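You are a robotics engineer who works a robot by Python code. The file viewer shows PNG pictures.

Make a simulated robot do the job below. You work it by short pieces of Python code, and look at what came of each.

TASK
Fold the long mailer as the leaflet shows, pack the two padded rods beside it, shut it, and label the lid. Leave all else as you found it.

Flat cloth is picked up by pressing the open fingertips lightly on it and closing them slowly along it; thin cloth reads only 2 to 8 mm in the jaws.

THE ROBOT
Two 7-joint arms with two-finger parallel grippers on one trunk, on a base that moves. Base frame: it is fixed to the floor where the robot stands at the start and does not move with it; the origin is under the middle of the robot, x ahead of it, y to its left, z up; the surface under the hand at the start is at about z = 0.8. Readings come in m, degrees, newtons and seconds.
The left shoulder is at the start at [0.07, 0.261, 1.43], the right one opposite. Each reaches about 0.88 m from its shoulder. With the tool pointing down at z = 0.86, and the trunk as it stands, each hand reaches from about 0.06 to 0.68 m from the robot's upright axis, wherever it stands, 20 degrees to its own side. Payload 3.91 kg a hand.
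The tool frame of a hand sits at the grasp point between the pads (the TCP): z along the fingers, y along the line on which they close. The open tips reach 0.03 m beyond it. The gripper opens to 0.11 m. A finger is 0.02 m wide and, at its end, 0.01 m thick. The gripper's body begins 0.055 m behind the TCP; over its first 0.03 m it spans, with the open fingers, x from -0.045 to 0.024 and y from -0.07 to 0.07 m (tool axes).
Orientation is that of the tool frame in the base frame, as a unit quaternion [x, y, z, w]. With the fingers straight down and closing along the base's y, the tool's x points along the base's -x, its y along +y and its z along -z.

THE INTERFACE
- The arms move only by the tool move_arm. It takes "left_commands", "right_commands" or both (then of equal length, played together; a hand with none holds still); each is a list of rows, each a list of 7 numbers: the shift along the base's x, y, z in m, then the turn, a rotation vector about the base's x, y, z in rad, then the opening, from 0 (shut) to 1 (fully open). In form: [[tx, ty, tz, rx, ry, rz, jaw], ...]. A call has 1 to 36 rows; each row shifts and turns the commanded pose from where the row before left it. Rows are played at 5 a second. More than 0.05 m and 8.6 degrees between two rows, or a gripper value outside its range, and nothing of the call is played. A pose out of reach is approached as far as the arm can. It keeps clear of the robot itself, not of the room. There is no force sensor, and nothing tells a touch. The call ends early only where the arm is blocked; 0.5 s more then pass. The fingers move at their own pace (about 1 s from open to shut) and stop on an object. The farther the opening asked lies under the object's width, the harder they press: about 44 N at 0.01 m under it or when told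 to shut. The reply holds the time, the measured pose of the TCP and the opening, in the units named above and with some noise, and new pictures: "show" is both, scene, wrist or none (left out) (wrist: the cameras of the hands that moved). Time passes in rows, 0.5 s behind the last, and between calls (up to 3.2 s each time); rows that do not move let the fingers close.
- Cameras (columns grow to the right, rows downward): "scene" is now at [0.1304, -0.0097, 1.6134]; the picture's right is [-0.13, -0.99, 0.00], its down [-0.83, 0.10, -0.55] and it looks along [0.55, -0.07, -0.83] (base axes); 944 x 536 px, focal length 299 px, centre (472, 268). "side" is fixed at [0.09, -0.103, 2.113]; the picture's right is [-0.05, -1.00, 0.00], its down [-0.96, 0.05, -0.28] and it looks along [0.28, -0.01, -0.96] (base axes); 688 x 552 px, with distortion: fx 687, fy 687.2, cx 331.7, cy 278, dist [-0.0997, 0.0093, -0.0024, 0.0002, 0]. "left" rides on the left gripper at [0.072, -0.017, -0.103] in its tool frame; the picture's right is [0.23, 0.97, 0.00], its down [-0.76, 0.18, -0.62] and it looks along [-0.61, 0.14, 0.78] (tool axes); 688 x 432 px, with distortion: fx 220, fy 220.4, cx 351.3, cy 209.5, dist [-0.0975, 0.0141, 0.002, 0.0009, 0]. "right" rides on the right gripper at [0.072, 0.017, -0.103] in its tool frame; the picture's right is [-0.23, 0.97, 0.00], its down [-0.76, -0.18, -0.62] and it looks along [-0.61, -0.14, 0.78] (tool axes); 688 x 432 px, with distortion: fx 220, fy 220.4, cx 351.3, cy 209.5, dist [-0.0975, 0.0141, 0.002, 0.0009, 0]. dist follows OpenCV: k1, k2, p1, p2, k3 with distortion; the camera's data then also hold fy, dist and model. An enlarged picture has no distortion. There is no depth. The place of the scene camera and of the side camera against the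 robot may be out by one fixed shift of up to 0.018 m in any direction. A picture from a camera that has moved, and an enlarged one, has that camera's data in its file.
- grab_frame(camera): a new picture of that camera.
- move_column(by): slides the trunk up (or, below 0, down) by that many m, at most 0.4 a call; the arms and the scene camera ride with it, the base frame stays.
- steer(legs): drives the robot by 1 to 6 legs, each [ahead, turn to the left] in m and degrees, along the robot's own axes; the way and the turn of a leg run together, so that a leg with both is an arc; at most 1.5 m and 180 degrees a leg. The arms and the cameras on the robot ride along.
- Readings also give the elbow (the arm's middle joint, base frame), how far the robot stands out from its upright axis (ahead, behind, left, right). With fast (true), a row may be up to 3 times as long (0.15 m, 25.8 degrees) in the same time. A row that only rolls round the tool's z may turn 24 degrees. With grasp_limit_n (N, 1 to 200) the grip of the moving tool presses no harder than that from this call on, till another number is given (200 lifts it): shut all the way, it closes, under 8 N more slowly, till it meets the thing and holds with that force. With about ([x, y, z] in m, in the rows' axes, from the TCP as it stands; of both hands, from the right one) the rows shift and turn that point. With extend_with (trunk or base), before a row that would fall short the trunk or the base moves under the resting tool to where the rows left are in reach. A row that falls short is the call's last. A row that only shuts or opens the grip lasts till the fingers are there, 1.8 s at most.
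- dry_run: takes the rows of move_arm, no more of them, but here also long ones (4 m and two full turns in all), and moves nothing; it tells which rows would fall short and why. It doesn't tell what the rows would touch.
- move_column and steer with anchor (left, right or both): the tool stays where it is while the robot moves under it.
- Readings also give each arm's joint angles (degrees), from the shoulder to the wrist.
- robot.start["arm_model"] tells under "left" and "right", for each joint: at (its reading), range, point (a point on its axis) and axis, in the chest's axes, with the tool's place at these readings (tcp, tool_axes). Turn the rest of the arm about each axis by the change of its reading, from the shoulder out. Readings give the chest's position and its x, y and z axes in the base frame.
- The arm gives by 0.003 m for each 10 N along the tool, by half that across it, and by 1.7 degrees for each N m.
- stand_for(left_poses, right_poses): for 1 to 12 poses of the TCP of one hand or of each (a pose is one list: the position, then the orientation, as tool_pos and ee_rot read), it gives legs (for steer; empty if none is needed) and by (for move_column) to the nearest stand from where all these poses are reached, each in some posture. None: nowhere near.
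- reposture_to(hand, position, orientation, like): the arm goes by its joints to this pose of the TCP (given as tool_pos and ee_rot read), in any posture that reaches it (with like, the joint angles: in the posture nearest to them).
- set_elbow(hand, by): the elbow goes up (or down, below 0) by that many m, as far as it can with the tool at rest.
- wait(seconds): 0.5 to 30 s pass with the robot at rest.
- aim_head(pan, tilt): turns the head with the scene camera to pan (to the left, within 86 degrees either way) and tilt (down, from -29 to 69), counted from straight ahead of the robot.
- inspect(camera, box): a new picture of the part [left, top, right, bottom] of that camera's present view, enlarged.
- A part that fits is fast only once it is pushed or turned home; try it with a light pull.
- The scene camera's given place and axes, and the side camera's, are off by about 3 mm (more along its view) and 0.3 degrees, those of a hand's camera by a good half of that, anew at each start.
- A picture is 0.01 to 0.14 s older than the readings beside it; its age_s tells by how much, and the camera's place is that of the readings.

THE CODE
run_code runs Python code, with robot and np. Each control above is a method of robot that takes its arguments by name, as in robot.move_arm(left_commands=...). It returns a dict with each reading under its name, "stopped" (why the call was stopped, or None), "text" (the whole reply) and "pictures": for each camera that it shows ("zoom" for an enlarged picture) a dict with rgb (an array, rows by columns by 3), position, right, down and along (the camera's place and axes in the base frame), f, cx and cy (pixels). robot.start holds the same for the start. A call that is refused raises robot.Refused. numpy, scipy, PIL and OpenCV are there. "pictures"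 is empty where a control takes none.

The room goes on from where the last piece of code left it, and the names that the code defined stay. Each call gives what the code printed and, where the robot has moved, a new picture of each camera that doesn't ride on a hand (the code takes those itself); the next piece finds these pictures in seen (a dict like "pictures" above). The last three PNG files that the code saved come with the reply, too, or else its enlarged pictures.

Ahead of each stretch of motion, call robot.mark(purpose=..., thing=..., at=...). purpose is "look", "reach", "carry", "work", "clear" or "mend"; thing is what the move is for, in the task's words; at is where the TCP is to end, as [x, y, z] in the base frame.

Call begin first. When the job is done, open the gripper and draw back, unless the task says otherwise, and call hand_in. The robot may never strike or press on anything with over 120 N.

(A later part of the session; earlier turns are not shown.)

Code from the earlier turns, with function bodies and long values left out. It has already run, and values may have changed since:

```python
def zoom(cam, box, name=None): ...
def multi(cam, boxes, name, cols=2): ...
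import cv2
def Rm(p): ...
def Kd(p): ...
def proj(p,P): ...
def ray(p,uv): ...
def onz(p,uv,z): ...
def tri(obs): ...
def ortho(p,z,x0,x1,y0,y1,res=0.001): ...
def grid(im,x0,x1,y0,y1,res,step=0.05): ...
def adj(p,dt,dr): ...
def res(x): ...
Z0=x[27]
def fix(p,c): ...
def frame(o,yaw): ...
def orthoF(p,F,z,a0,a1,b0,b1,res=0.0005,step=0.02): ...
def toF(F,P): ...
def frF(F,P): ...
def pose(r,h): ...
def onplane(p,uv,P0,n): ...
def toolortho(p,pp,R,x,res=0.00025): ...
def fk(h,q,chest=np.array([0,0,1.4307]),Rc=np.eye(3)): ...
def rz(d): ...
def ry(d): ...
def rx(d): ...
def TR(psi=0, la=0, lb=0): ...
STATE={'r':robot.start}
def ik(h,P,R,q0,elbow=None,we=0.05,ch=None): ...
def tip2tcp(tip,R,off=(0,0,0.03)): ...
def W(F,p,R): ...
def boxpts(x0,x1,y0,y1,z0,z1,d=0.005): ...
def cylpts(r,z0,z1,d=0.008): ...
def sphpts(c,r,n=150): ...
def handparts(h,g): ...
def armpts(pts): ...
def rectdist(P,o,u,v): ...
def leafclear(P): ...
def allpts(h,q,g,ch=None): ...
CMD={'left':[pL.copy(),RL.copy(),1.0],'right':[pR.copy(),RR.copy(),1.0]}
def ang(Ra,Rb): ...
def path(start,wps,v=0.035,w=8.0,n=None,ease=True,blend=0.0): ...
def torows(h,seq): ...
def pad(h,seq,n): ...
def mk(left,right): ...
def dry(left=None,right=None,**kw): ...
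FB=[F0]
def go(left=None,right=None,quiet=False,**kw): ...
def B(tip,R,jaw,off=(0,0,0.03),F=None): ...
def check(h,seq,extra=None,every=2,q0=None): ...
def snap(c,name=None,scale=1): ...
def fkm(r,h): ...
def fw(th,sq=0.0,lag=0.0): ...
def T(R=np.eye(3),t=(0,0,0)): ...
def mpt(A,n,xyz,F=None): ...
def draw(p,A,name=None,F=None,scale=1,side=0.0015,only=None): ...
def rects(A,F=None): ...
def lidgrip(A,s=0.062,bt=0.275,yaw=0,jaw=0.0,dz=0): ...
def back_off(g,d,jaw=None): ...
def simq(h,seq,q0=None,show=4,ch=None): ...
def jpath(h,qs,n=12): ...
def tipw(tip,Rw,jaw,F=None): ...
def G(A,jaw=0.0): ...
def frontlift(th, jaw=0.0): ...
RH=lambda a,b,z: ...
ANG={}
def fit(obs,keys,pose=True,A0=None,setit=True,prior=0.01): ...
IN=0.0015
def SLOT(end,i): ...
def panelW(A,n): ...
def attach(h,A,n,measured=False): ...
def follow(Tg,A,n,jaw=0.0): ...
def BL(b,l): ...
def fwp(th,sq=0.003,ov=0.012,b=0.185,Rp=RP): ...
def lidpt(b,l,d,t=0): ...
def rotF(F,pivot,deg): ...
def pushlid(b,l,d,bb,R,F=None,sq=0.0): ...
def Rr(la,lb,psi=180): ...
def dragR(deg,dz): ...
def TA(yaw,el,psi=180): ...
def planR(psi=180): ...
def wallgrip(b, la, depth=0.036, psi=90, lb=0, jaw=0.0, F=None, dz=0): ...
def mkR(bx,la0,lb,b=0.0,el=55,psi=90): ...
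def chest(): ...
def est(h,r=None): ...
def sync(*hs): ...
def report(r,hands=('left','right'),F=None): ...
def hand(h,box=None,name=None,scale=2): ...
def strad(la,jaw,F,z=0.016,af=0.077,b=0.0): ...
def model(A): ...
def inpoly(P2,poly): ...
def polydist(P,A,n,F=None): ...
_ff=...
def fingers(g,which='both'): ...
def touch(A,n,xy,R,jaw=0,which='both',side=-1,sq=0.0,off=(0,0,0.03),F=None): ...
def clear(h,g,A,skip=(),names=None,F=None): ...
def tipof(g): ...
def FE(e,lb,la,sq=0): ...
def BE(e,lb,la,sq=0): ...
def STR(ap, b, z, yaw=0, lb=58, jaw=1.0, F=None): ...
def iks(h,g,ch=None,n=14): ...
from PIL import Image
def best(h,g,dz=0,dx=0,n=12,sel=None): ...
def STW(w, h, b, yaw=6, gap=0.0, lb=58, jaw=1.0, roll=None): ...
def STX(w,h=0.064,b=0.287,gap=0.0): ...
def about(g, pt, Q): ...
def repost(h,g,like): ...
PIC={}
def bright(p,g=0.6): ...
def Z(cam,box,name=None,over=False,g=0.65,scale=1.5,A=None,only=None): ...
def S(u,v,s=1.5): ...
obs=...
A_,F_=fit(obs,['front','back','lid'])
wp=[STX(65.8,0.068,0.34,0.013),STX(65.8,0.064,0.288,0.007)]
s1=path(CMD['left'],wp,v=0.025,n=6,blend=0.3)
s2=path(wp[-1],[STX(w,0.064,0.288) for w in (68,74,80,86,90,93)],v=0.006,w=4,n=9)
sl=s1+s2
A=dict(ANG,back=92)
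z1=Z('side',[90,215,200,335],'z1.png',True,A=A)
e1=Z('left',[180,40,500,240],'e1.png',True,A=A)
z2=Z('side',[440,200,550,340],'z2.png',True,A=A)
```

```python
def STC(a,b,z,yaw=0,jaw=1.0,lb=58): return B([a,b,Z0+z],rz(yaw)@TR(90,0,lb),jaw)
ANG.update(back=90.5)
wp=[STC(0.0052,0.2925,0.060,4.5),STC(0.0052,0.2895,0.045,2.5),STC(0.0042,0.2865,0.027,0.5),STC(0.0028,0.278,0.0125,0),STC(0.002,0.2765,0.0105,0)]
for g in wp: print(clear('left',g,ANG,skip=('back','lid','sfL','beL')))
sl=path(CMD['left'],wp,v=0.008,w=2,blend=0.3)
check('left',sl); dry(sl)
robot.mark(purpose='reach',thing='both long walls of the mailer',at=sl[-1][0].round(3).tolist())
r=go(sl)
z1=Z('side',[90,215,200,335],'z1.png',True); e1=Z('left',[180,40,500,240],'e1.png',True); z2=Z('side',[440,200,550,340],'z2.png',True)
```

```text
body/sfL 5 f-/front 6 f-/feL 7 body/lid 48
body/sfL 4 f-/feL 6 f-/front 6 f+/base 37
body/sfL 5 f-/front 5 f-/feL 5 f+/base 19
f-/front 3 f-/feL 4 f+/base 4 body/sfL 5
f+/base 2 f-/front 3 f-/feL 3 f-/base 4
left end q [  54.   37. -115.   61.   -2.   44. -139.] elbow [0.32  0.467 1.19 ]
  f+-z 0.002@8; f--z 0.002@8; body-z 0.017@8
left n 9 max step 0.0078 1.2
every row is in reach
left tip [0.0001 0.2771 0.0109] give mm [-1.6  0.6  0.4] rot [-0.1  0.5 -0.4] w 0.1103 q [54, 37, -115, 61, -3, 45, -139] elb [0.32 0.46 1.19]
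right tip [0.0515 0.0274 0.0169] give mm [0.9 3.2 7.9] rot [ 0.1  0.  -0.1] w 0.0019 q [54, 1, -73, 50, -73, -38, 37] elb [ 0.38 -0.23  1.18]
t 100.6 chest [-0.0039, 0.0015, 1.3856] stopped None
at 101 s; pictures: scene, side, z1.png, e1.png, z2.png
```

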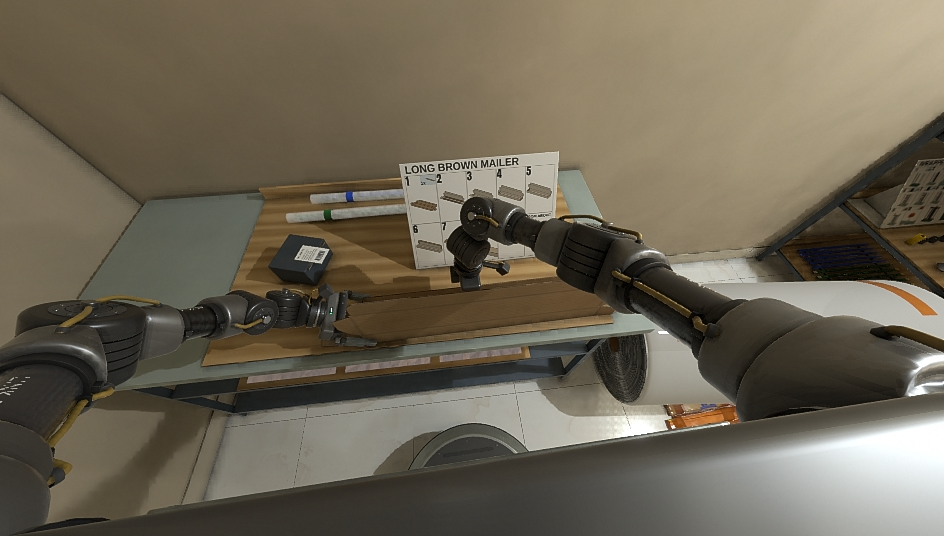

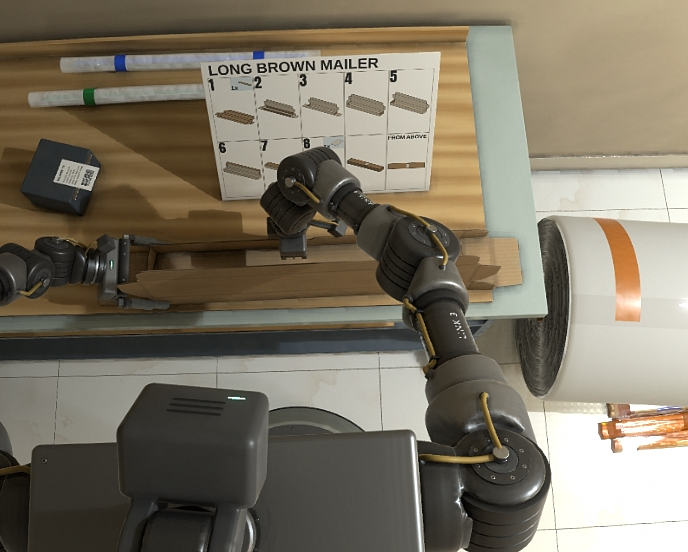

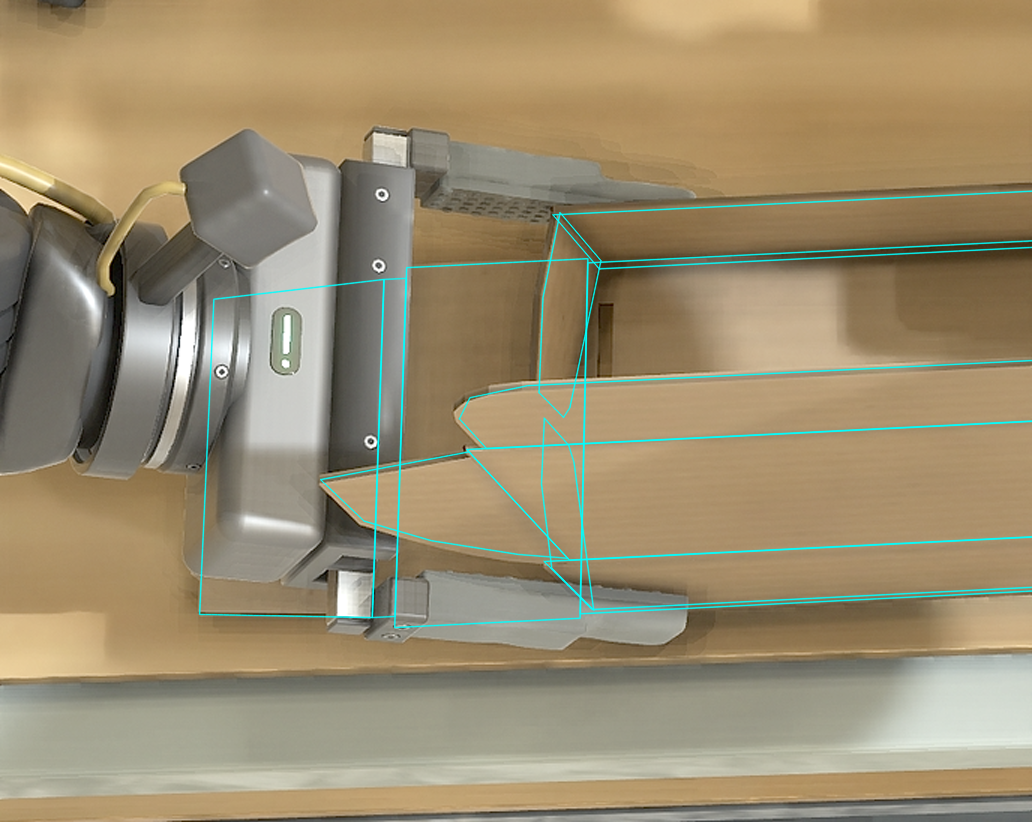

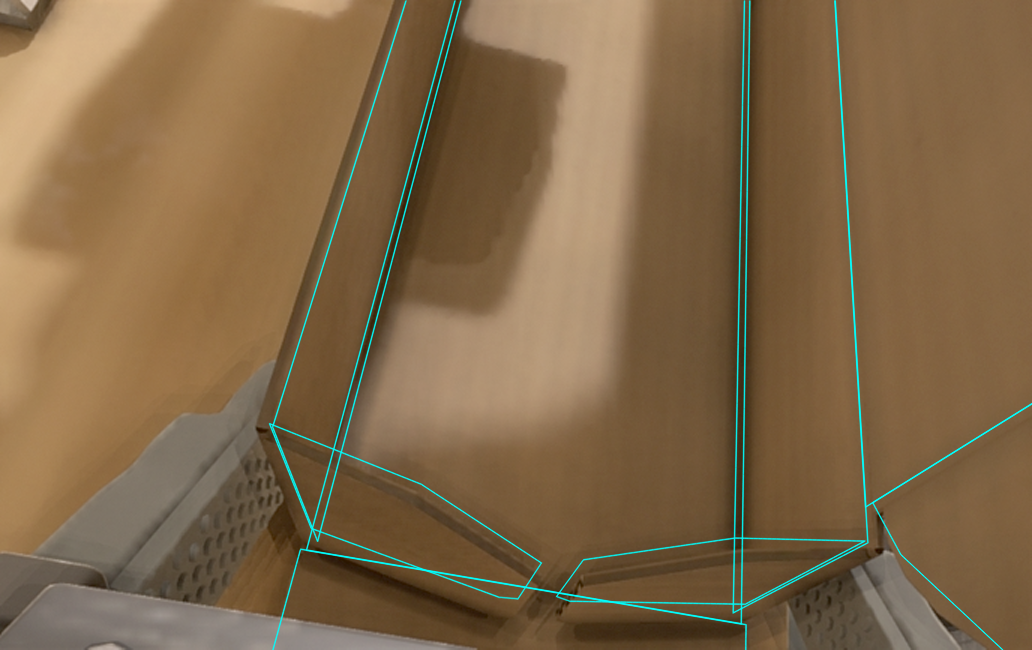

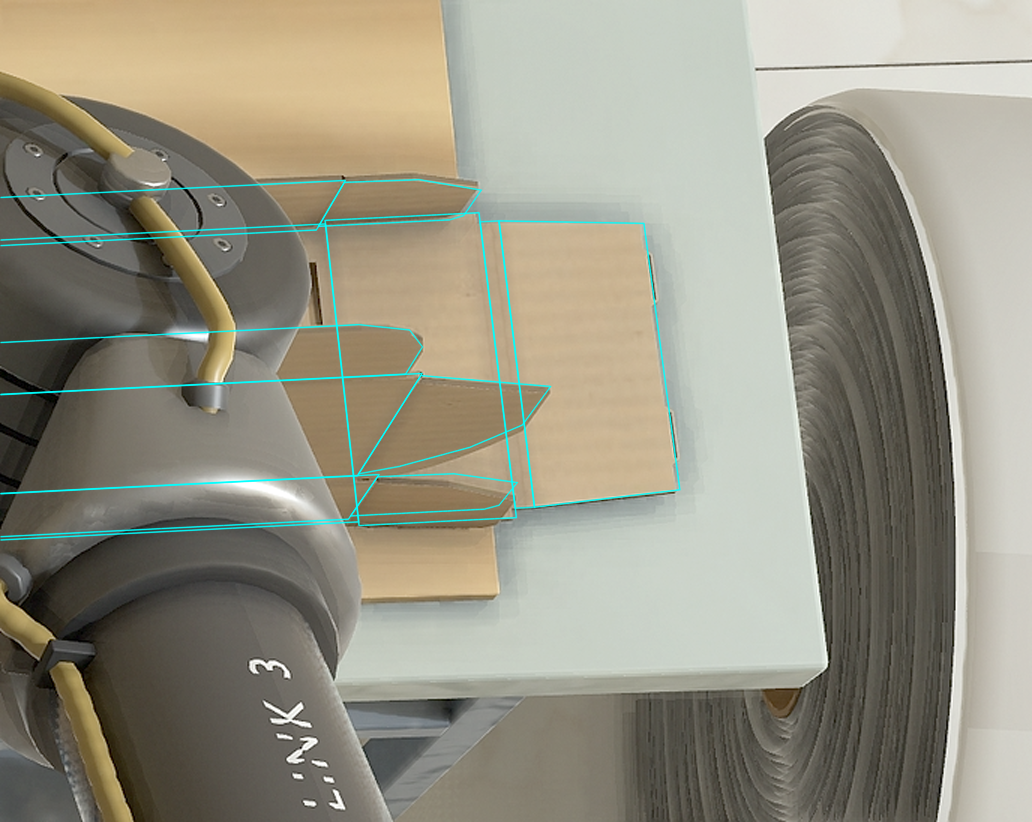

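```python
ANG.update(back=90,front=91)
def RE(a,b,z,jaw,lb=-30,la=10): return B([a,b,Z0+z],TR(90,la,lb),jaw)
g=CMD['right']
w1=(g[0]+[0,0,0.0075],g[1],0); w2=(w1[0],w1[1],0.25); w3=(w1[0]+[0,-0.004,0.05],w1[1],0.3)
w4=B([0.04,-0.12,Z0+0.085],TR(90,5,-10),0.7); w5=B([0.03,-0.30,Z0+0.085],TR(90,10,-27),1.0); w6=RE(0.010,-0.34,0.07,1.0)
sr=[(g[0]+[0,0,0.003],g[1],0),(g[0]+[0,0,0.006],g[1],0),w1,w1,w1,w2,w2]+path(w2,[w3,w4,w5,w6],v=0.035,blend=0.6)
gl=CMD['left']; jl=0.104/0.11
sl=[(gl[0],gl[1],1.0)]*2+[(gl[0],gl[1],jl)]*2
for x in sr[7:]: print(clear('right',x,ANG))
rc={k:v for k,v in rects(ANG).items() if k in('lid','tuck')}
check('right',sr,rc); dry(sl,sr)
```

```text
f-/front 11 f+/front 15 f+/base 30 f+/table 33
f-/front 15 f+/front 17 body/tuck 34 body/lid 36
f-/front 24 f+/front 29 body/tuck 36 body/lid 37
f-/front 28 body/tuck 37 body/lid 37 f+/front 38
f-/front 32 body/tuck 37 body/lid 38 f+/front 47
f-/front 36 body/tuck 37 body/lid 40 f+/lid 43
body/tuck 37 f+/lid 37 f-/front 37 body/lid 40
f+/lid 33 f+/tuck 36 body/tuck 36 f-/front 37
f+/lid 29 f+/tuck 32 body/tuck 36 f-/front 37
f+/lid 24 f+/tuck 28 body/tuck 36 f-/front 37
f+/lid 20 f+/sfR 20 f+/tuck 25 body/tuck 35
f+/sfR 13 f+/lid 14 f-/front 33 f-/feR 34
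f+/sfR 3 f-/feR 21 f+/lid 26 f-/front 27
f+/sfR 1 f-/feR 17 f-/front 28 f+/beR 33
right end q [ 62.  37. -84.  28. -82.  26. -17.] elbow [ 0.351 -0.462  1.24 ]
  f+-z 0.012@0; f--z 0.012@0; f+-lid 0.015@18
left n 21 max step 0.0 0.0
right n 21 max step 0.0346 3.3
every row is in reach
at 101 s; pictures: scene, side
```

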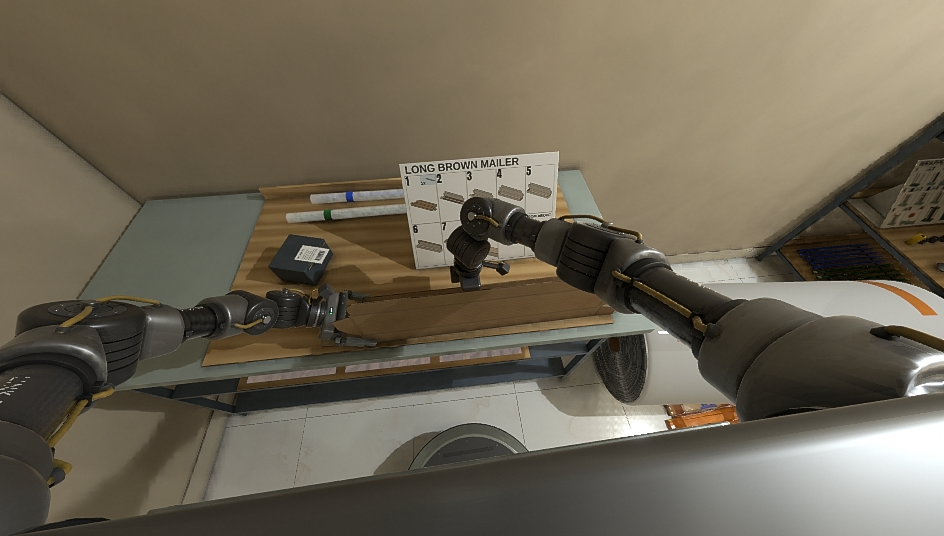

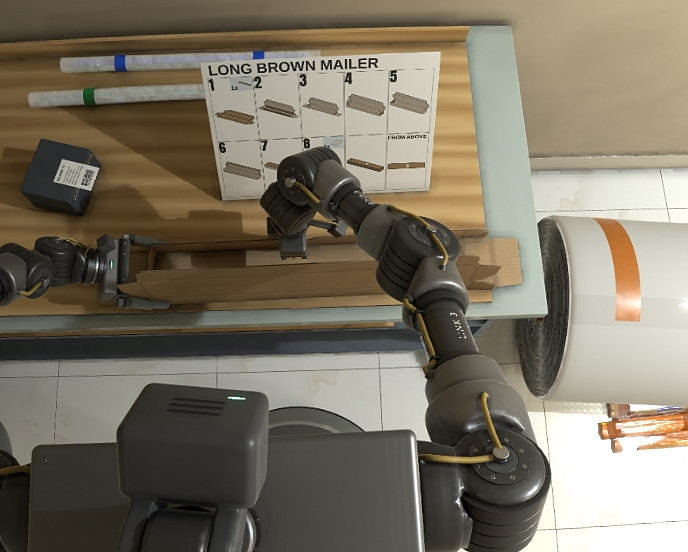

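```python
w5=B([0.035,-0.30,Z0+0.085],TR(90,10,-27),1.0); w6=RE(0.02,-0.355,0.07,1.0)
sr=[(g[0]+[0,0,0.003],g[1],0),(g[0]+[0,0,0.006],g[1],0),w1,w1,w1,w2,w2]+path(w2,[w3,w4,w5,w6],v=0.035,blend=0.6)
for x in sr[-4:]: print(clear('right',x,ANG))
dry(sl,sr)
robot.mark(purpose='reach',thing='right ears of the mailer',at=sr[-1][0].round(3).tolist())
r=go(sl,sr)
z1=Z('side',[90,215,200,335],'z1.png',True); e2=Z('right',[150,20,530,260],'e2.png',True); z2=Z('side',[420,200,530,340],'z2.png',True)
```

```text
f+/lid 23 f+/sfR 23 f+/tuck 30 body/tuck 40
f+/sfR 17 f+/lid 23 f-/feR 36 f-/front 38
f+/sfR 11 f-/feR 30 f-/front 38 f+/beR 40
f+/sfR 16 f-/feR 30 f+/beR 42 f-/front 44
left n 22 max step 0.0 0.0
right n 22 max step 0.0329 3.1
every row is in reach
left tip [0.0035 0.2767 0.0107] give mm [1.6 0.3 0.1] rot [-0.4  0.2 -0.1] w 0.1078 q [54, 37, -115, 61, -2, 45, -139] elb [0.32 0.47 1.19]
right tip [ 0.0192 -0.351   0.0714] give mm [-0.8  4.   1.4] rot [-0.2  0.1 -0.2] w 0.1077 q [67, 39, -104, 36, -70, 41, -5] elb [ 0.36 -0.47  1.26]
t 106.3 chest [-0.0001, 0.0009, 1.3868] stopped None
at 106 s; pictures: scene, side, z1.png, e2.png, z2.png
```

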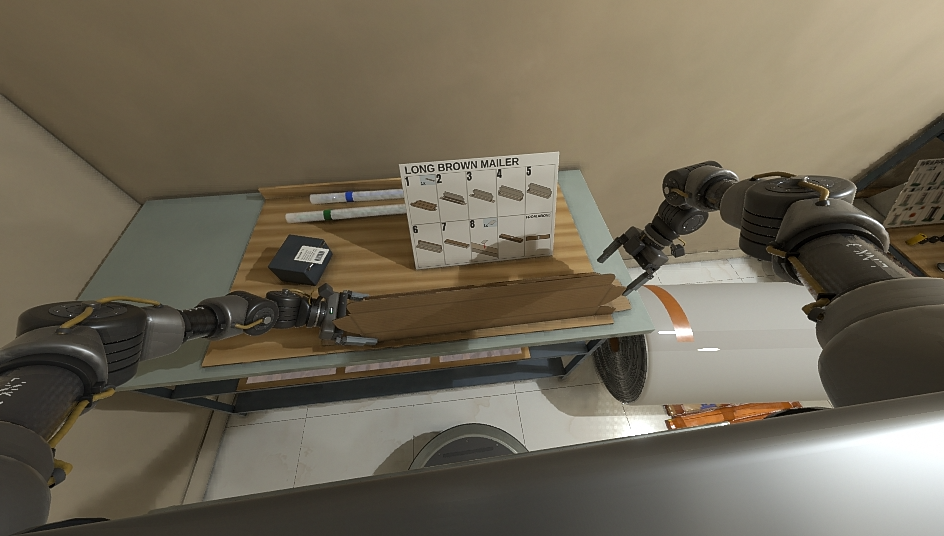

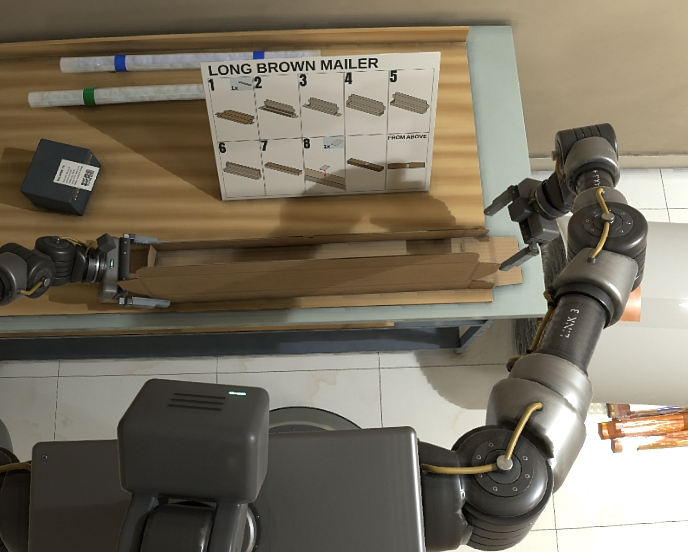

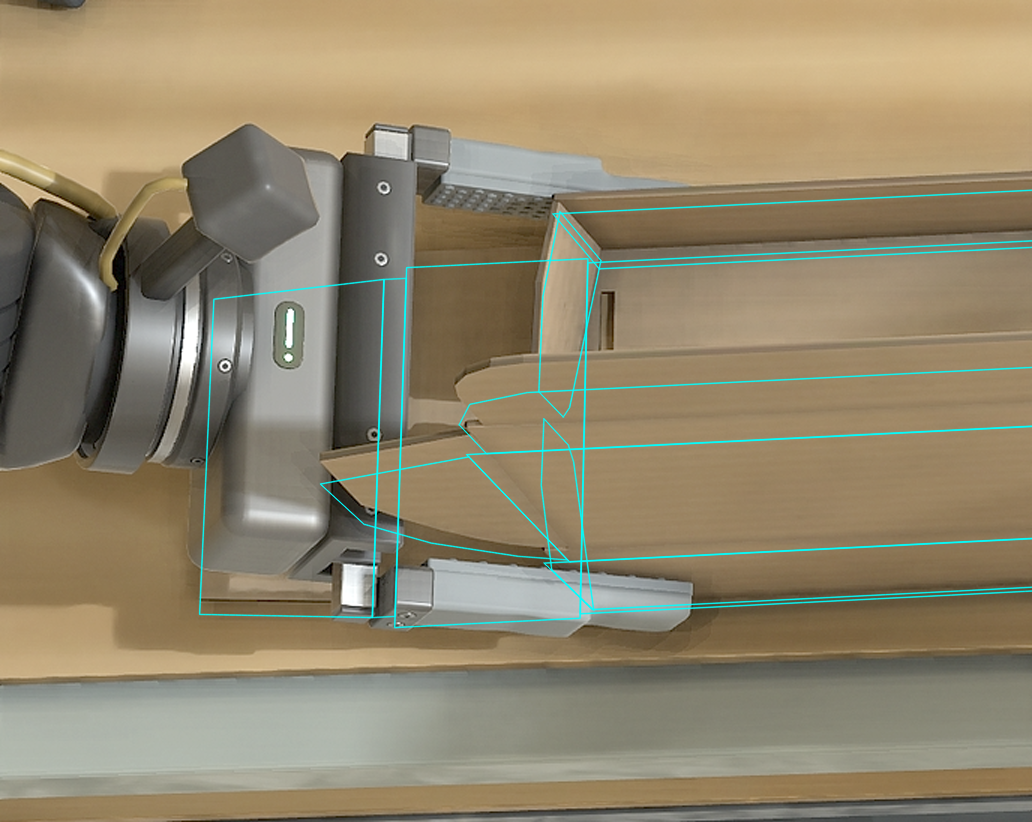

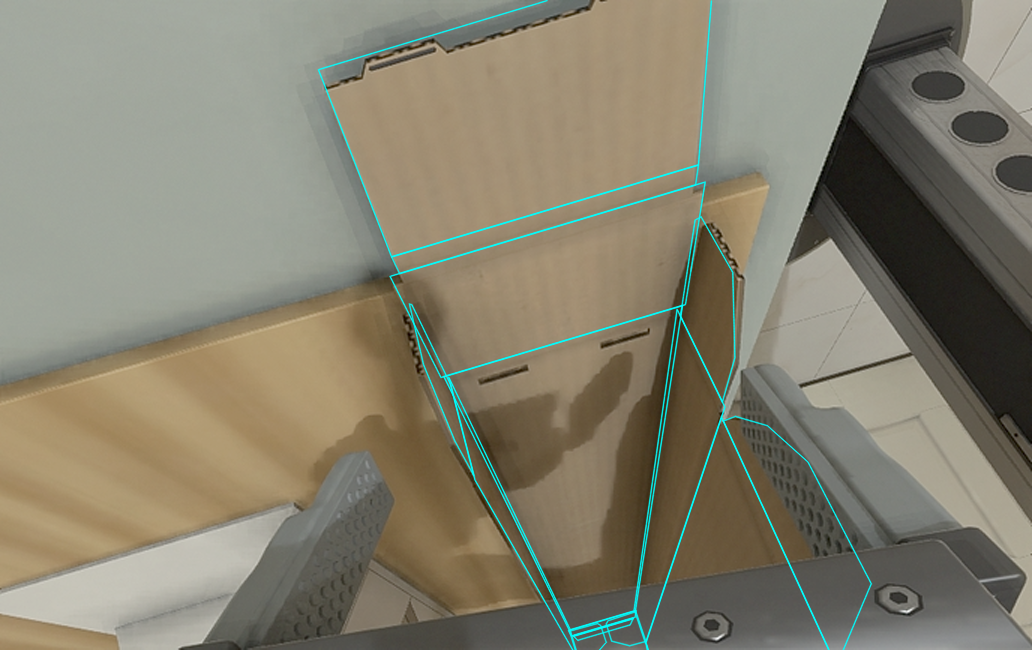

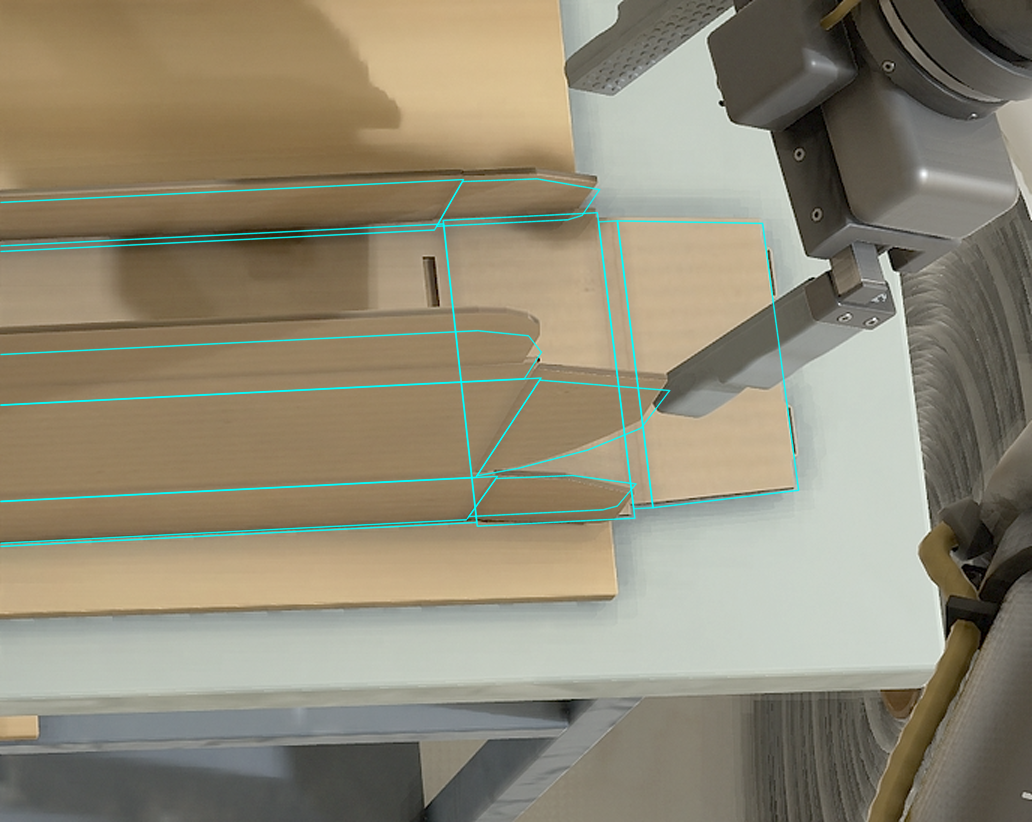

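```python
def drawf(im,p,h,scale=1.5,g=None):
    P,R=est(h); g=STATE['r'][h+'_gripper_width'] if g is None else g
    for s in (1,-1):
        for a,b in (((-.01,0,-.05),(-.01,0,.03)),((-.01,0,.03),(.01,0,.03)),((.01,0,.03),(.01,0,-.05))):
            X=np.linspace(a,b,12)+[0,s*g/2,0]; uv=(proj(p,X@R.T+P)+0.5)*scale-0.5
            for k in range(11): cv2.line(im,tuple(np.round(uv[k]*16).astype(int)),tuple(np.round(uv[k+1]*16).astype(int)),(255,0,0),1,cv2.LINE_AA,4)
    return im
obs=[(z2,S(429,257),*SLOT('R',0)),(z2,S(763,220),'iwR',(0.0475,-0.0495,IN)),(z2,S(795,488),'iwR',(-0.0475,-0.0495,IN)),(z2,S(463,172),'front',(0.0525,-0.305,0)),(z2,S(667,377),'sfR',(-0.084,-0.043,0)),(z2,S(597,179),'feR',(0.035,-0.049,0)),
(z1,S(607,292),*SLOT('L',0)),(z1,S(556,197),'front',(0.0525,0.305,0)),(z1,S(322,458),'sfL',(-0.084,0.043,0)),(z1,S(546,548),'back',(-0.053,0.305,-IN))]
A_,F_=fit(obs,['front','back','lid'])
obs2=[(e2,S(327,90),'iwR',(0.0475,-0.0495,IN)),(e2,S(479,381),*SLOT('R',0)),(e2,S(527,369),*SLOT('R',1)),(e2,S(601,345),*SLOT('R',2)),(e2,S(649,332),*SLOT('R',3)),(e2,S(391,283),'owR',(0.0543,-0.053,IN)),(e2,S(704,191),'owR',(-0.0543,-0.053,IN)),(e2,S(740,277),'beR',(-0.035,-0.049,0)),(e2,S(421,374),'feR',(0.035,-0.049,0)),(e2,S(724,414),'back',(-0.053,-0.305,0))]
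A2,F2=fit(obs2,['front','back','dz'],setit=False,prior=0.05); print(toF(FB[0],frF(F2,[0,-0.305,0])))
e3=Z('right',[200,120,500,310]); Image.fromarray(drawf(draw(bright(e3),A2,F=F2,scale=1.5),e3,'right',g=0.1096)).save('e3.png')
print(STATE['r']['robot x, y, heading'], pose(STATE['r'],'right')[0]-CMD['right'][0], fkm(STATE['r'],'right')[0]-CMD['right'][0])
```

```text
shift mm [ 2.8 -0.1] yaw -0.22 {'front': 91.4, 'back': 93.4, 'lid': -1.9} res mm [0.2 0.3 0.9 0.3 0.1 1.  0.5 0.7 0.4 0.7]
shift mm [-1.1  2.6] yaw -0.02 {'front': 90.8, 'back': 90.2, 'dz': 1.2} res mm [1.1 0.4 0.7 0.4 0.4 0.5 0.3 1.7 0.2 1. ]
[-0.0012 -0.3024  0.    ]
[0.0022, 0.0034, -0.1] [-0.0005  0.0038  0.0017] [-0.0012  0.0042  0.0012]
at 106 s; pictures: e3.png
```

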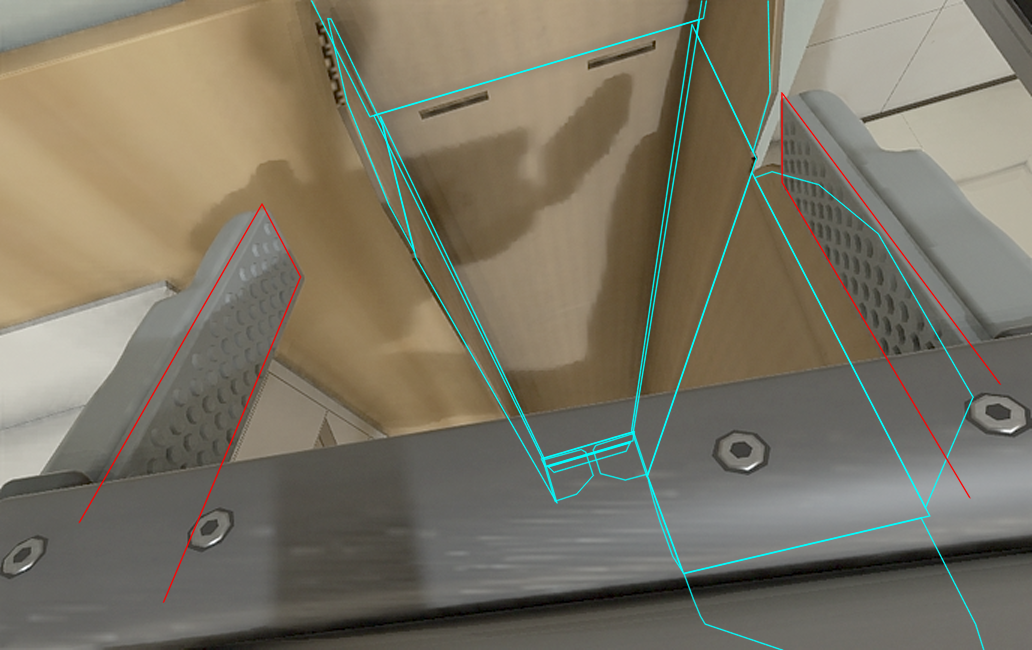

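```python
ANG.update(back=90.7,lid=0.8,front=91)
def pushang(A,n,pts,t0,t1=179,step=1.0):
    # smallest angle >= t0 of panel n at which no point lies inside its plate; pts in world
    t=t0
    while t<t1:
        M=panelW(dict(A,**{n:t}),n); poly=model(dict(A,**{n:t}))[n][1]; Q=(pts-M[:3,3])@M[:3,:3]; ins=inpoly(Q,poly)&(Q[:,2]>-0.0015)&(Q[:,2]<0.012)
        if not ins.any(): break
        t+=step
    M=panelW(dict(A,**{n:t}),n); Q=(pts-M[:3,3])@M[:3,:3]; ins=inpoly(Q,poly)&(Q[:,2]<0.0)
    if not ins.any(): return t,None
    k=np.argmax(np.where(ins,Q[:,2],-9)); return t,Q[k].round(4)
def fpts(g,which): return fingers(g[2]*0.11,which)@g[1].T+g[0]
K=[(0.006,-0.339,0.046,.11,-30),(-0.005,-0.339,0.043,.11,-30),(-0.005,-0.339,0.027,.11,-30),(-0.001,-0.340,0.024,.10,-30),(-0.001,-0.341,0.021,.06,-28),(-0.001,-0.332,0.02,.044,-24),(-0.001,-0.315,0.018,.036,-18),(-0.002,-0.297,0.017,.04,-12),(-0.002,-0.285,0.016,.055,-7),(-0.002,-0.282,0.016,.07,-5)]
def earsim(K):
    G=[RE(a,b,z,g/0.11,lb) for a,b,z,g,lb in K]; tf=tb=0
    for i,g in enumerate(G):
        for x in (path(G[i-1],[g],n=4,ease=False) if i else [g]):
            tf,cf=pushang(ANG,'feR',fpts(x,'-'),tf); tb,cb=pushang(ANG,'beR',fpts(x,'+'),tb,) if i>2 else (0,None)
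        print(K[i],tf,cf,tb,cb,'|',clear('right',g,dict(ANG,feR=tf,beR=tb),skip=('feR','beR') if i>2 else ('feR',)))
    return G
G=earsim(K)
```

```text
(0.006, -0.339, 0.046, 0.11, -30) 0 [ 0.0346 -0.037  -0.0078] 0 None | f+/beR 11 f+/sfR 12 body/sfR 18 f-/front 21
(-0.005, -0.339, 0.043, 0.11, -30) 13.0 [ 0.0408 -0.0216 -0.0018] 0 None | f+/beR 10 body/sfR 12 f+/sfR 14 f-/front 19
(-0.005, -0.339, 0.027, 0.11, -30) 13.0 [ 0.0248 -0.0216 -0.0015] 0 None | f+/beR 4 body/sfR 5 f-/owR 13 f-/table 15
(-0.001, -0.34, 0.024, 0.1, -30) 15.0 [ 0.0226 -0.0232 -0.0017] 9.0 [-0.0439 -0.0342 -0.002 ] | body/sfR 7 f-/owR 10 f-/table 13 f-/stR 20
(-0.001, -0.341, 0.021, 0.06, -28) 46.0 [ 0.0225 -0.0351 -0.0017] 39.0 [-0.0347 -0.0383 -0.002 ] | body/sfR 5 f-/owR 10 f-/table 13 f-/stR 17
(-0.001, -0.332, 0.02, 0.044, -24) 65.0 [ 0.0222 -0.0362 -0.0021] 59.0 [-0.0321 -0.0367 -0.002 ] | body/sfR 4 f-/owR 11 f-/table 14 f+/owR 19
(-0.001, -0.315, 0.018, 0.036, -18) 94.0 [ 0.0212 -0.0255 -0.0017] 89.0 [-0.0288 -0.0345 -0.0018] | body/sfR 4 body/lid 5 f-/owR 10 f-/table 13
(-0.002, -0.297, 0.017, 0.04, -12) 136.0 [ 0.0438 -0.0194 -0.0015] 130.0 [-0.0288 -0.0269 -0.0016] | body/lid 3 body/sfR 3 body/tuck 8 f-/base 10
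(-0.002, -0.285, 0.016, 0.055, -7) 171.0 [ 0.0482 -0.0269 -0.0016] 157.0 [-0.0283 -0.0321 -0.0019] | body/lid 3 f-/front 3 body/sfR 3 f-/base 8
Traceback (most recent call last):
  File "code93", line 21, in <module>
    G=earsim(K)
  File "code93", line 18, in earsim
    tf,cf=pushang(ANG,'feR',fpts(x,'-'),tf); tb,cb=pushang(ANG,'beR',fpts(x,'+'),tb,) if i>2 else (0,None)
          ~~~~~~~^^^^^^^^^^^^^^^^^^^^^^^^^^
  File "code93", line 9, in pushang
    M=panelW(dict(A,**{n:t}),n); Q=(pts-M[:3,3])@M[:3,:3]; ins=inpoly(Q,poly)&(Q[:,2]<0.0)
                                                                        ^^^^
UnboundLocalError: cannot access local variable 'poly' where it is not associated with a value
at 106 s; pictures: none, as the robot has not moved
```

```python
def pushang(A,n,pts,t0,t1=179,step=1.0):
    t=t0; poly=model(A)[n][1]
    while t<t1:
        M=panelW(dict(A,**{n:t}),n); Q=(pts-M[:3,3])@M[:3,:3]; ins=inpoly(Q,poly)&(Q[:,2]>-0.0015)&(Q[:,2]<0.012)
        if not ins.any(): break
        t+=step
    M=panelW(dict(A,**{n:t}),n); Q=(pts-M[:3,3])@M[:3,:3]; ins=inpoly(Q,poly)&(Q[:,2]<0.0)
    if not ins.any(): return t,None
    k=np.argmax(np.where(ins,Q[:,2],-9)); return t,Q[k].round(4)
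def earsim(K):
    G=[RE(a,b,z,g/0.11,lb,la) for a,b,z,g,lb,la in K]; tf=tb=0
    for i,g in enumerate(G):
        for x in (path(G[i-1],[g],n=4,ease=False) if i else [g]):
            tf,cf=pushang(ANG,'feR',fpts(x,'-'),tf); tb,cb=pushang(ANG,'beR',fpts(x,'+'),tb,) if i>2 else (0,None)
        print(K[i],tf,cf,tb,cb,'|',clear('right',g,dict(ANG,feR=tf,beR=tb),skip=('feR','beR') if i>2 else ('feR',)))
    return G
K=[(0.007,-0.339,0.046,.11,-30,11),(-0.006,-0.339,0.042,.11,-30,11),(-0.006,-0.339,0.027,.11,-30,12),(-0.003,-0.340,0.024,.10,-30,13),(-0.003,-0.340,0.021,.06,-28,14),(-0.003,-0.331,0.02,.044,-24,14),(-0.003,-0.315,0.018,.038,-18,14),(-0.005,-0.298,0.017,.04,-12,14),(-0.0065,-0.286,0.016,.05,-7,14),(-0.0065,-0.281,0.016,.058,-5,14)]
G=earsim(K)
```

```text
(0.007, -0.339, 0.046, 0.11, -30, 11) 0 [ 0.0338 -0.0365 -0.0086] 0 None | f+/sfR 12 f+/beR 13 f-/front 20 body/sfR 20
(-0.006, -0.339, 0.042, 0.11, -30, 11) 16.0 [ 0.039  -0.0213 -0.0016] 0 None | f+/beR 11 body/sfR 12 f+/sfR 15 f-/front 18
(-0.006, -0.339, 0.027, 0.11, -30, 12) 18.0 [ 0.0232 -0.021  -0.0018] 0 None | f+/beR 5 body/sfR 6 f-/owR 11 f-/table 13
(-0.003, -0.34, 0.024, 0.1, -30, 13) 22.0 [ 0.0204 -0.0226 -0.0017] 6.0 [-0.0428 -0.0334 -0.0021] | f-/owR 7 body/sfR 10 f-/table 10 f-/front 18
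(-0.003, -0.34, 0.021, 0.06, -28, 14) 51.0 [ 0.0208 -0.0355 -0.0017] 37.0 [-0.0364 -0.0375 -0.0017] | f-/owR 8 body/sfR 9 f-/table 11 f-/stR 18
(-0.003, -0.331, 0.02, 0.044, -24, 14) 68.0 [ 0.0209 -0.0376 -0.0016] 58.0 [-0.0334 -0.0353 -0.0018] | body/sfR 8 f-/owR 9 f-/table 12 f-/base 20
(-0.003, -0.315, 0.018, 0.038, -18, 14) 95.0 [ 0.0192 -0.0268 -0.0016] 88.0 [-0.0301 -0.032  -0.0017] | f-/owR 8 body/sfR 8 body/lid 9 f-/table 11
(-0.005, -0.298, 0.017, 0.04, -12, 14) 133.0 [ 0.0481 -0.0178 -0.0016] 131.0 [-0.0308 -0.0241 -0.0016] | body/lid 6 body/sfR 7 f-/base 8 f-/owR 8
(-0.0065, -0.286, 0.016, 0.05, -7, 14) 162.0 [ 0.0478 -0.0273 -0.0018] 158.0 [-0.0302 -0.0304 -0.0016] | body/lid 5 body/sfR 5 f-/base 6 f-/front 7
(-0.0065, -0.281, 0.016, 0.058, -5, 14) 171.0 [ 0.0463 -0.0296 -0.0017] 168.0 [-0.0308 -0.034  -0.002 ] | f-/front 3 body/lid 5 body/sfR 5 f-/base 6
at 106 s; pictures: none, as the robot has not moved
```

```python
def jq(seq,j0,lag=1,mn=0.004):
    js=[j0]*lag+[s[2] for s in seq]; js=js[:len(seq)-1]+[seq[-1][2]]; out=[]; cur=j0
    for i,(s,j) in enumerate(zip(seq,js)):
        if abs(j-cur)*0.11>=mn and (abs(js[-1]-j)*0.11>=0.0032 or j==js[-1] or any(abs(x-js[-1])*0.11>0.004 for x in js[i:])): cur=j
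        elif abs(js[-1]-cur)*0.11>=0.0032 and all(abs(x-js[-1])*0.11<0.0032 for x in js[i:]): cur=js[-1]
        out.append((s[0],s[1],cur))
    return out
def chain(start,G,ns):
    out=[]; cur=start
    for g,n in zip(G,ns): out+=path(cur,[g],n=n,ease=False); cur=g
    return out
K[-1]=(-0.0065,-0.2815,0.0175,.058,-5,14); K[-2]=(-0.0065,-0.286,0.0175,.05,-7,14); K[-3]=(-0.005,-0.298,0.018,.04,-12,14)
G=[RE(a,b,z,g/0.11,lb,la) for a,b,z,g,lb,la in K]
sr=chain(CMD['right'],G,[3,2,2,1,4,2,3,3,3,3]); sr=jq(sr+[sr[-1]],1.0)
print([round(s[2]*110) for s in sr]); check('right',sr); dry(None,sr)
robot.mark(purpose='work',thing='right ears of the mailer',at=sr[-1][0].round(3).tolist())
r=go(None,sr)
A=dict(ANG,feR=170,beR=168)
e2=Z('right',[200,90,500,280],'e2.png',True,A=A); z2=Z('side',[420,200,530,340],'z2.png',True,A=A)
```

```text
[110, 110, 110, 110, 110, 110, 110, 110, 100, 90, 80, 70, 60, 52, 44, 44, 44, 38, 38, 38, 38, 43, 43, 50, 50, 58, 58]
right end q [  65.   35. -102.   62.  -68.    5.   27.] elbow [ 0.365 -0.449  1.244]
  f--z 0.006@7; f+-z 0.020@17
right n 27 max step 0.0103 2.0
every row is in reach
left tip [-0.0005  0.2771  0.0102] give mm [ 1.3  0.6 -0.4] rot [-0.2  0.1  0.2] w 0.1077 q [54, 37, -114, 61, -2, 44, -139] elb [0.32 0.46 1.19]
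right tip [-0.0066 -0.2812  0.0184] give mm [-0.1  0.2  0.8] rot [ 0.1  0.1 -0.1] w 0.0577 q [62, 35, -93, 60, -72, 0, 24] elb [ 0.36 -0.45  1.23]
t 112.2 chest [-0.0002, 0.0013, 1.3866] stopped None
at 112 s; pictures: scene, side, e2.png, z2.png
```

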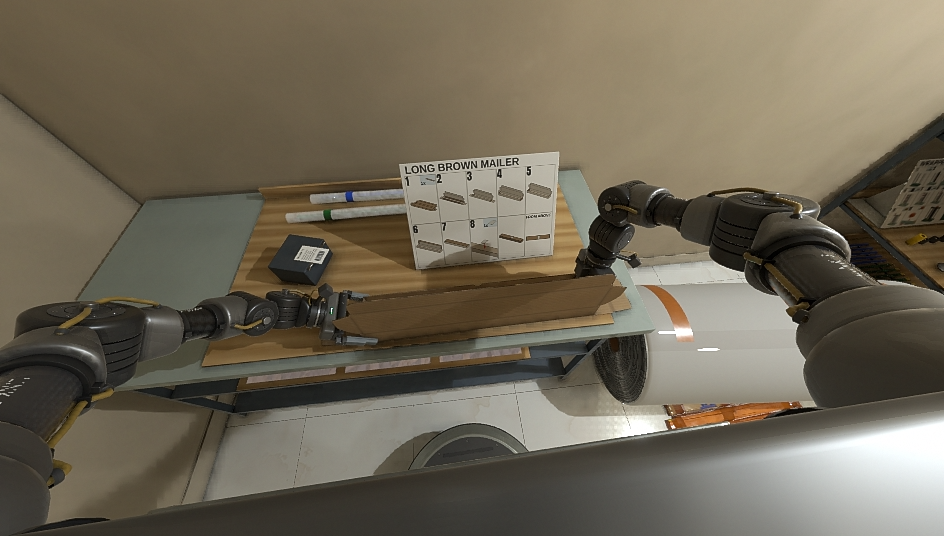

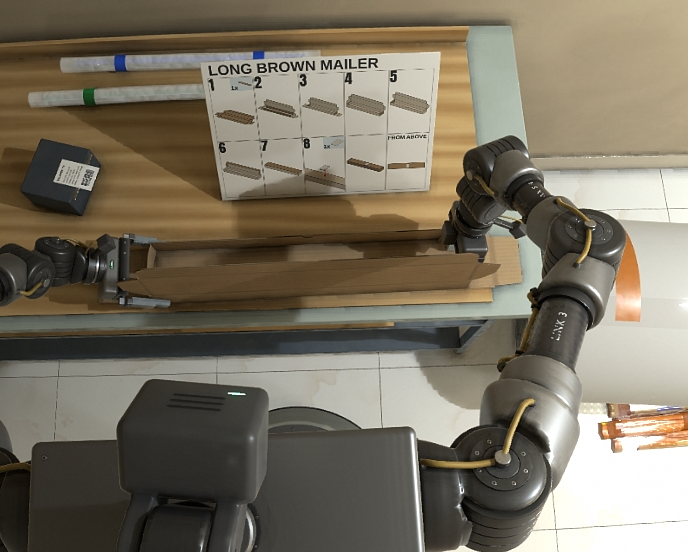

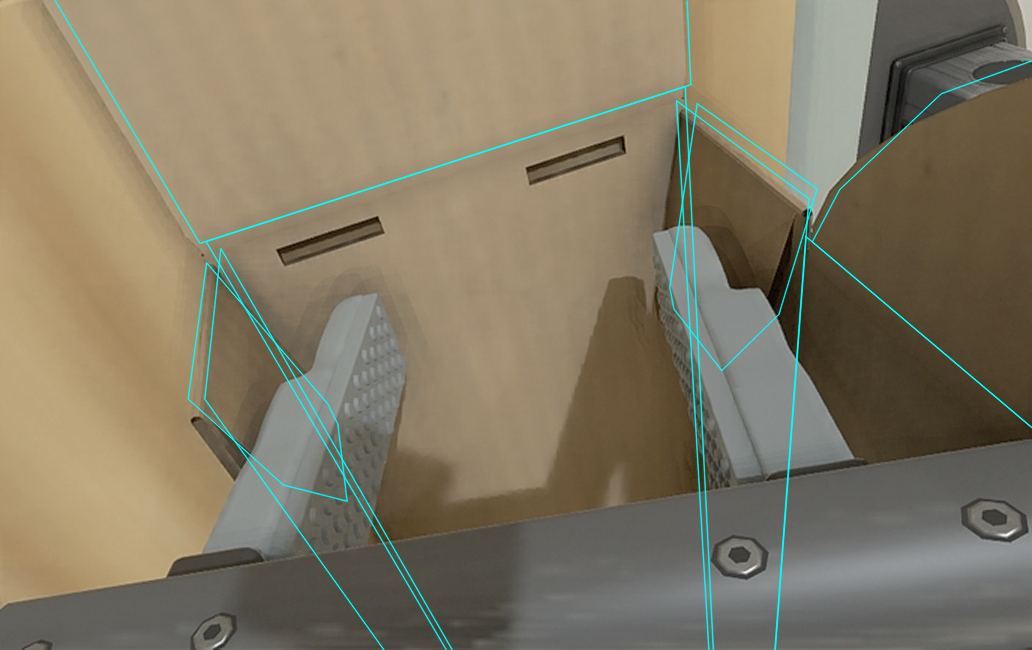

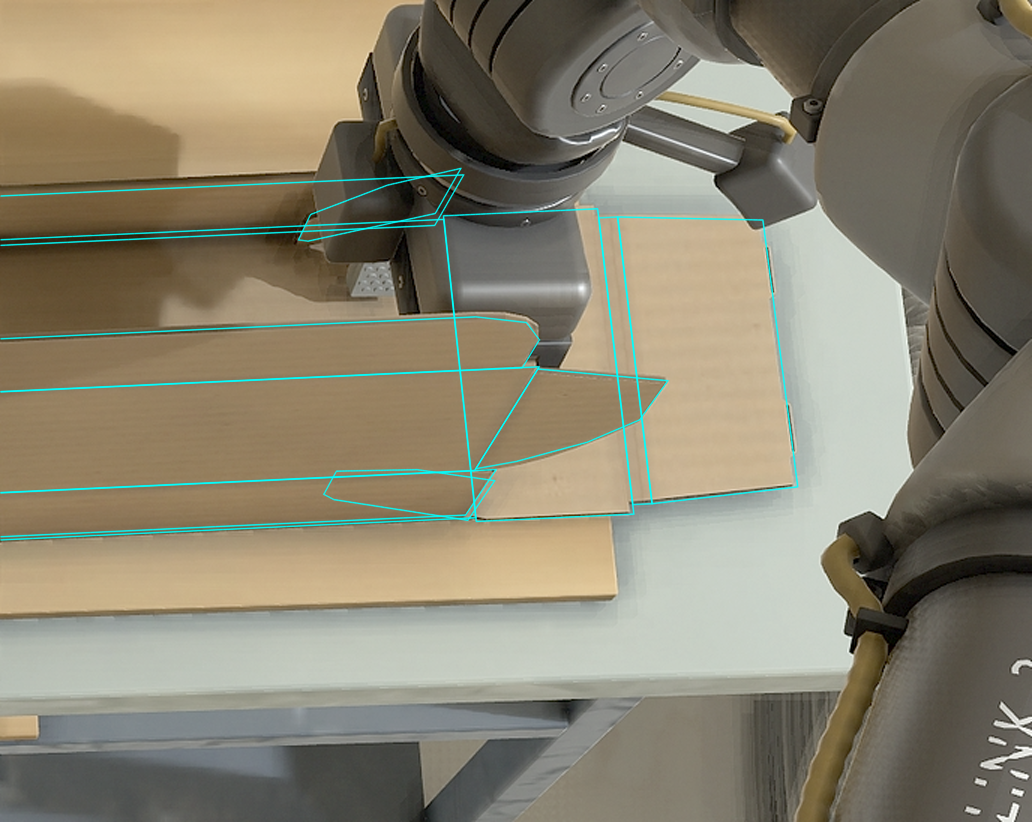

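```python
print(np.unique(_ff[:,2].round(4))[-8:], [(_ff[np.abs(_ff[:,2]-zz)<1e-4,1].max().round(4)) for zz in np.unique(_ff[:,2].round(4))[-8:]])
def RT(a,b,z,jaw,lb,la=3,psi=180): return B([a,b,Z0+z],TR(psi,la,lb),jaw)
rel=[RE(a,b,z,g/0.11,lb,la) for a,b,z,g,lb,la in [(-0.0065,-0.286,0.0175,.05,-6,14),(-0.005,-0.298,0.018,.04,-9,14),(-0.003,-0.315,0.019,.034,-13,14),(-0.001,-0.335,0.021,.03,-17,13)]]
s1=chain(CMD['right'],rel,[2,2,3,2])
w=[RT(0.004,-0.372,0.026,0.15,-21,10,105),RT(0.004,-0.42,0.022,0,-22,4,160),RT(0.003,-0.437,0.006,0,-22,2,180)]
s2=path(rel[-1],w,v=0.02,w=8.2,blend=0.5)
sr=jq(s1+s2,CMD['right'][2],lag=0)
A=dict(ANG,feR=85,beR=85)
for x in sr[8::2]+[sr[-1]]: print(clear('right',x,A,skip=()))
print([round(s[2]*110) for s in sr]); check('right',sr); dry(None,sr)
```

```text
[0.0154 0.0174 0.0193 0.0212 0.0231 0.0251 0.027  0.03  ] [np.float64(0.01), np.float64(0.01), np.float64(0.01), np.float64(0.01), np.float64(0.01), np.float64(0.01), np.float64(0.01), np.float64(0.0075)]
body/sfR 9 f-/owR 13 f-/feR 14 f-/table 16
body/sfR 15 f-/stR 18 f-/owR 18 f-/iwR 18
f+/iwR 21 f-/iwR 22 f+/table 24 f-/table 25
f+/iwR 18 f-/iwR 21 f+/table 21 f-/table 24
f+/iwR 18 f+/table 20 f-/iwR 21 f-/table 24
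f+/table 18 f+/iwR 20 f-/iwR 20 f-/table 21
f+/table 7 f-/table 11 f-/iwR 14 f+/iwR 18
f+/table 5 f-/table 9 f-/iwR 14 f+/iwR 20
[54, 50, 45, 40, 40, 40, 34, 34, 30, 30, 22, 16, 16, 11, 11, 7, 7, 0, 0, 0, 0, 0]
right end q [  65.   45. -123.   41.  -36.   43.  -76.] elbow [ 0.321 -0.507  1.249]
  f+-z 0.002@21; f--z 0.006@21
right n 22 max step 0.0164 8.0
every row is in reach
at 112 s; pictures: scene, side
```

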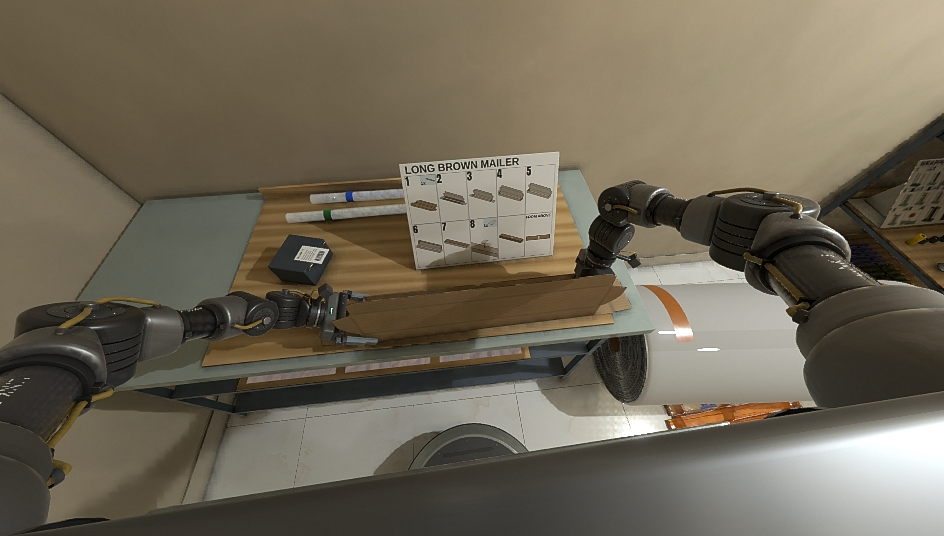

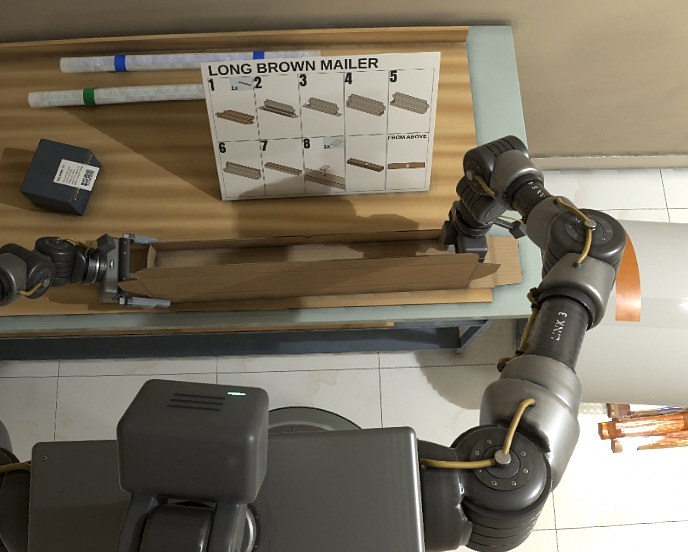

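```python
robot.mark(purpose='reach',thing='right end wall of the mailer',at=sr[-1][0].round(3).tolist())
r=go(None,sr); ANG.update(feR=85,beR=85)
e2=Z('right',None,'e2.png',True); PIC['hrB']=e2
z2=Z('side',[420,200,560,340],'z2.png',True)
```

```text
left tip [-0.0004  0.2766  0.0101] give mm [ 1.5  0.1 -0.5] rot [-0.2  0.2  0.2] w 0.1077 q [54, 37, -114, 61, -2, 44, -139] elb [0.32 0.47 1.19]
right tip [ 0.0032 -0.4356  0.0071] give mm [0.2 1.4 1.1] rot [-0.1  0.2  0. ] w 0.0 q [64, 45, -121, 41, -38, 42, -78] elb [ 0.32 -0.51  1.25]
t 117.1 chest [0.0001, 0.001, 1.3868] stopped None
at 117 s; pictures: scene, side, e2.png, z2.png
```

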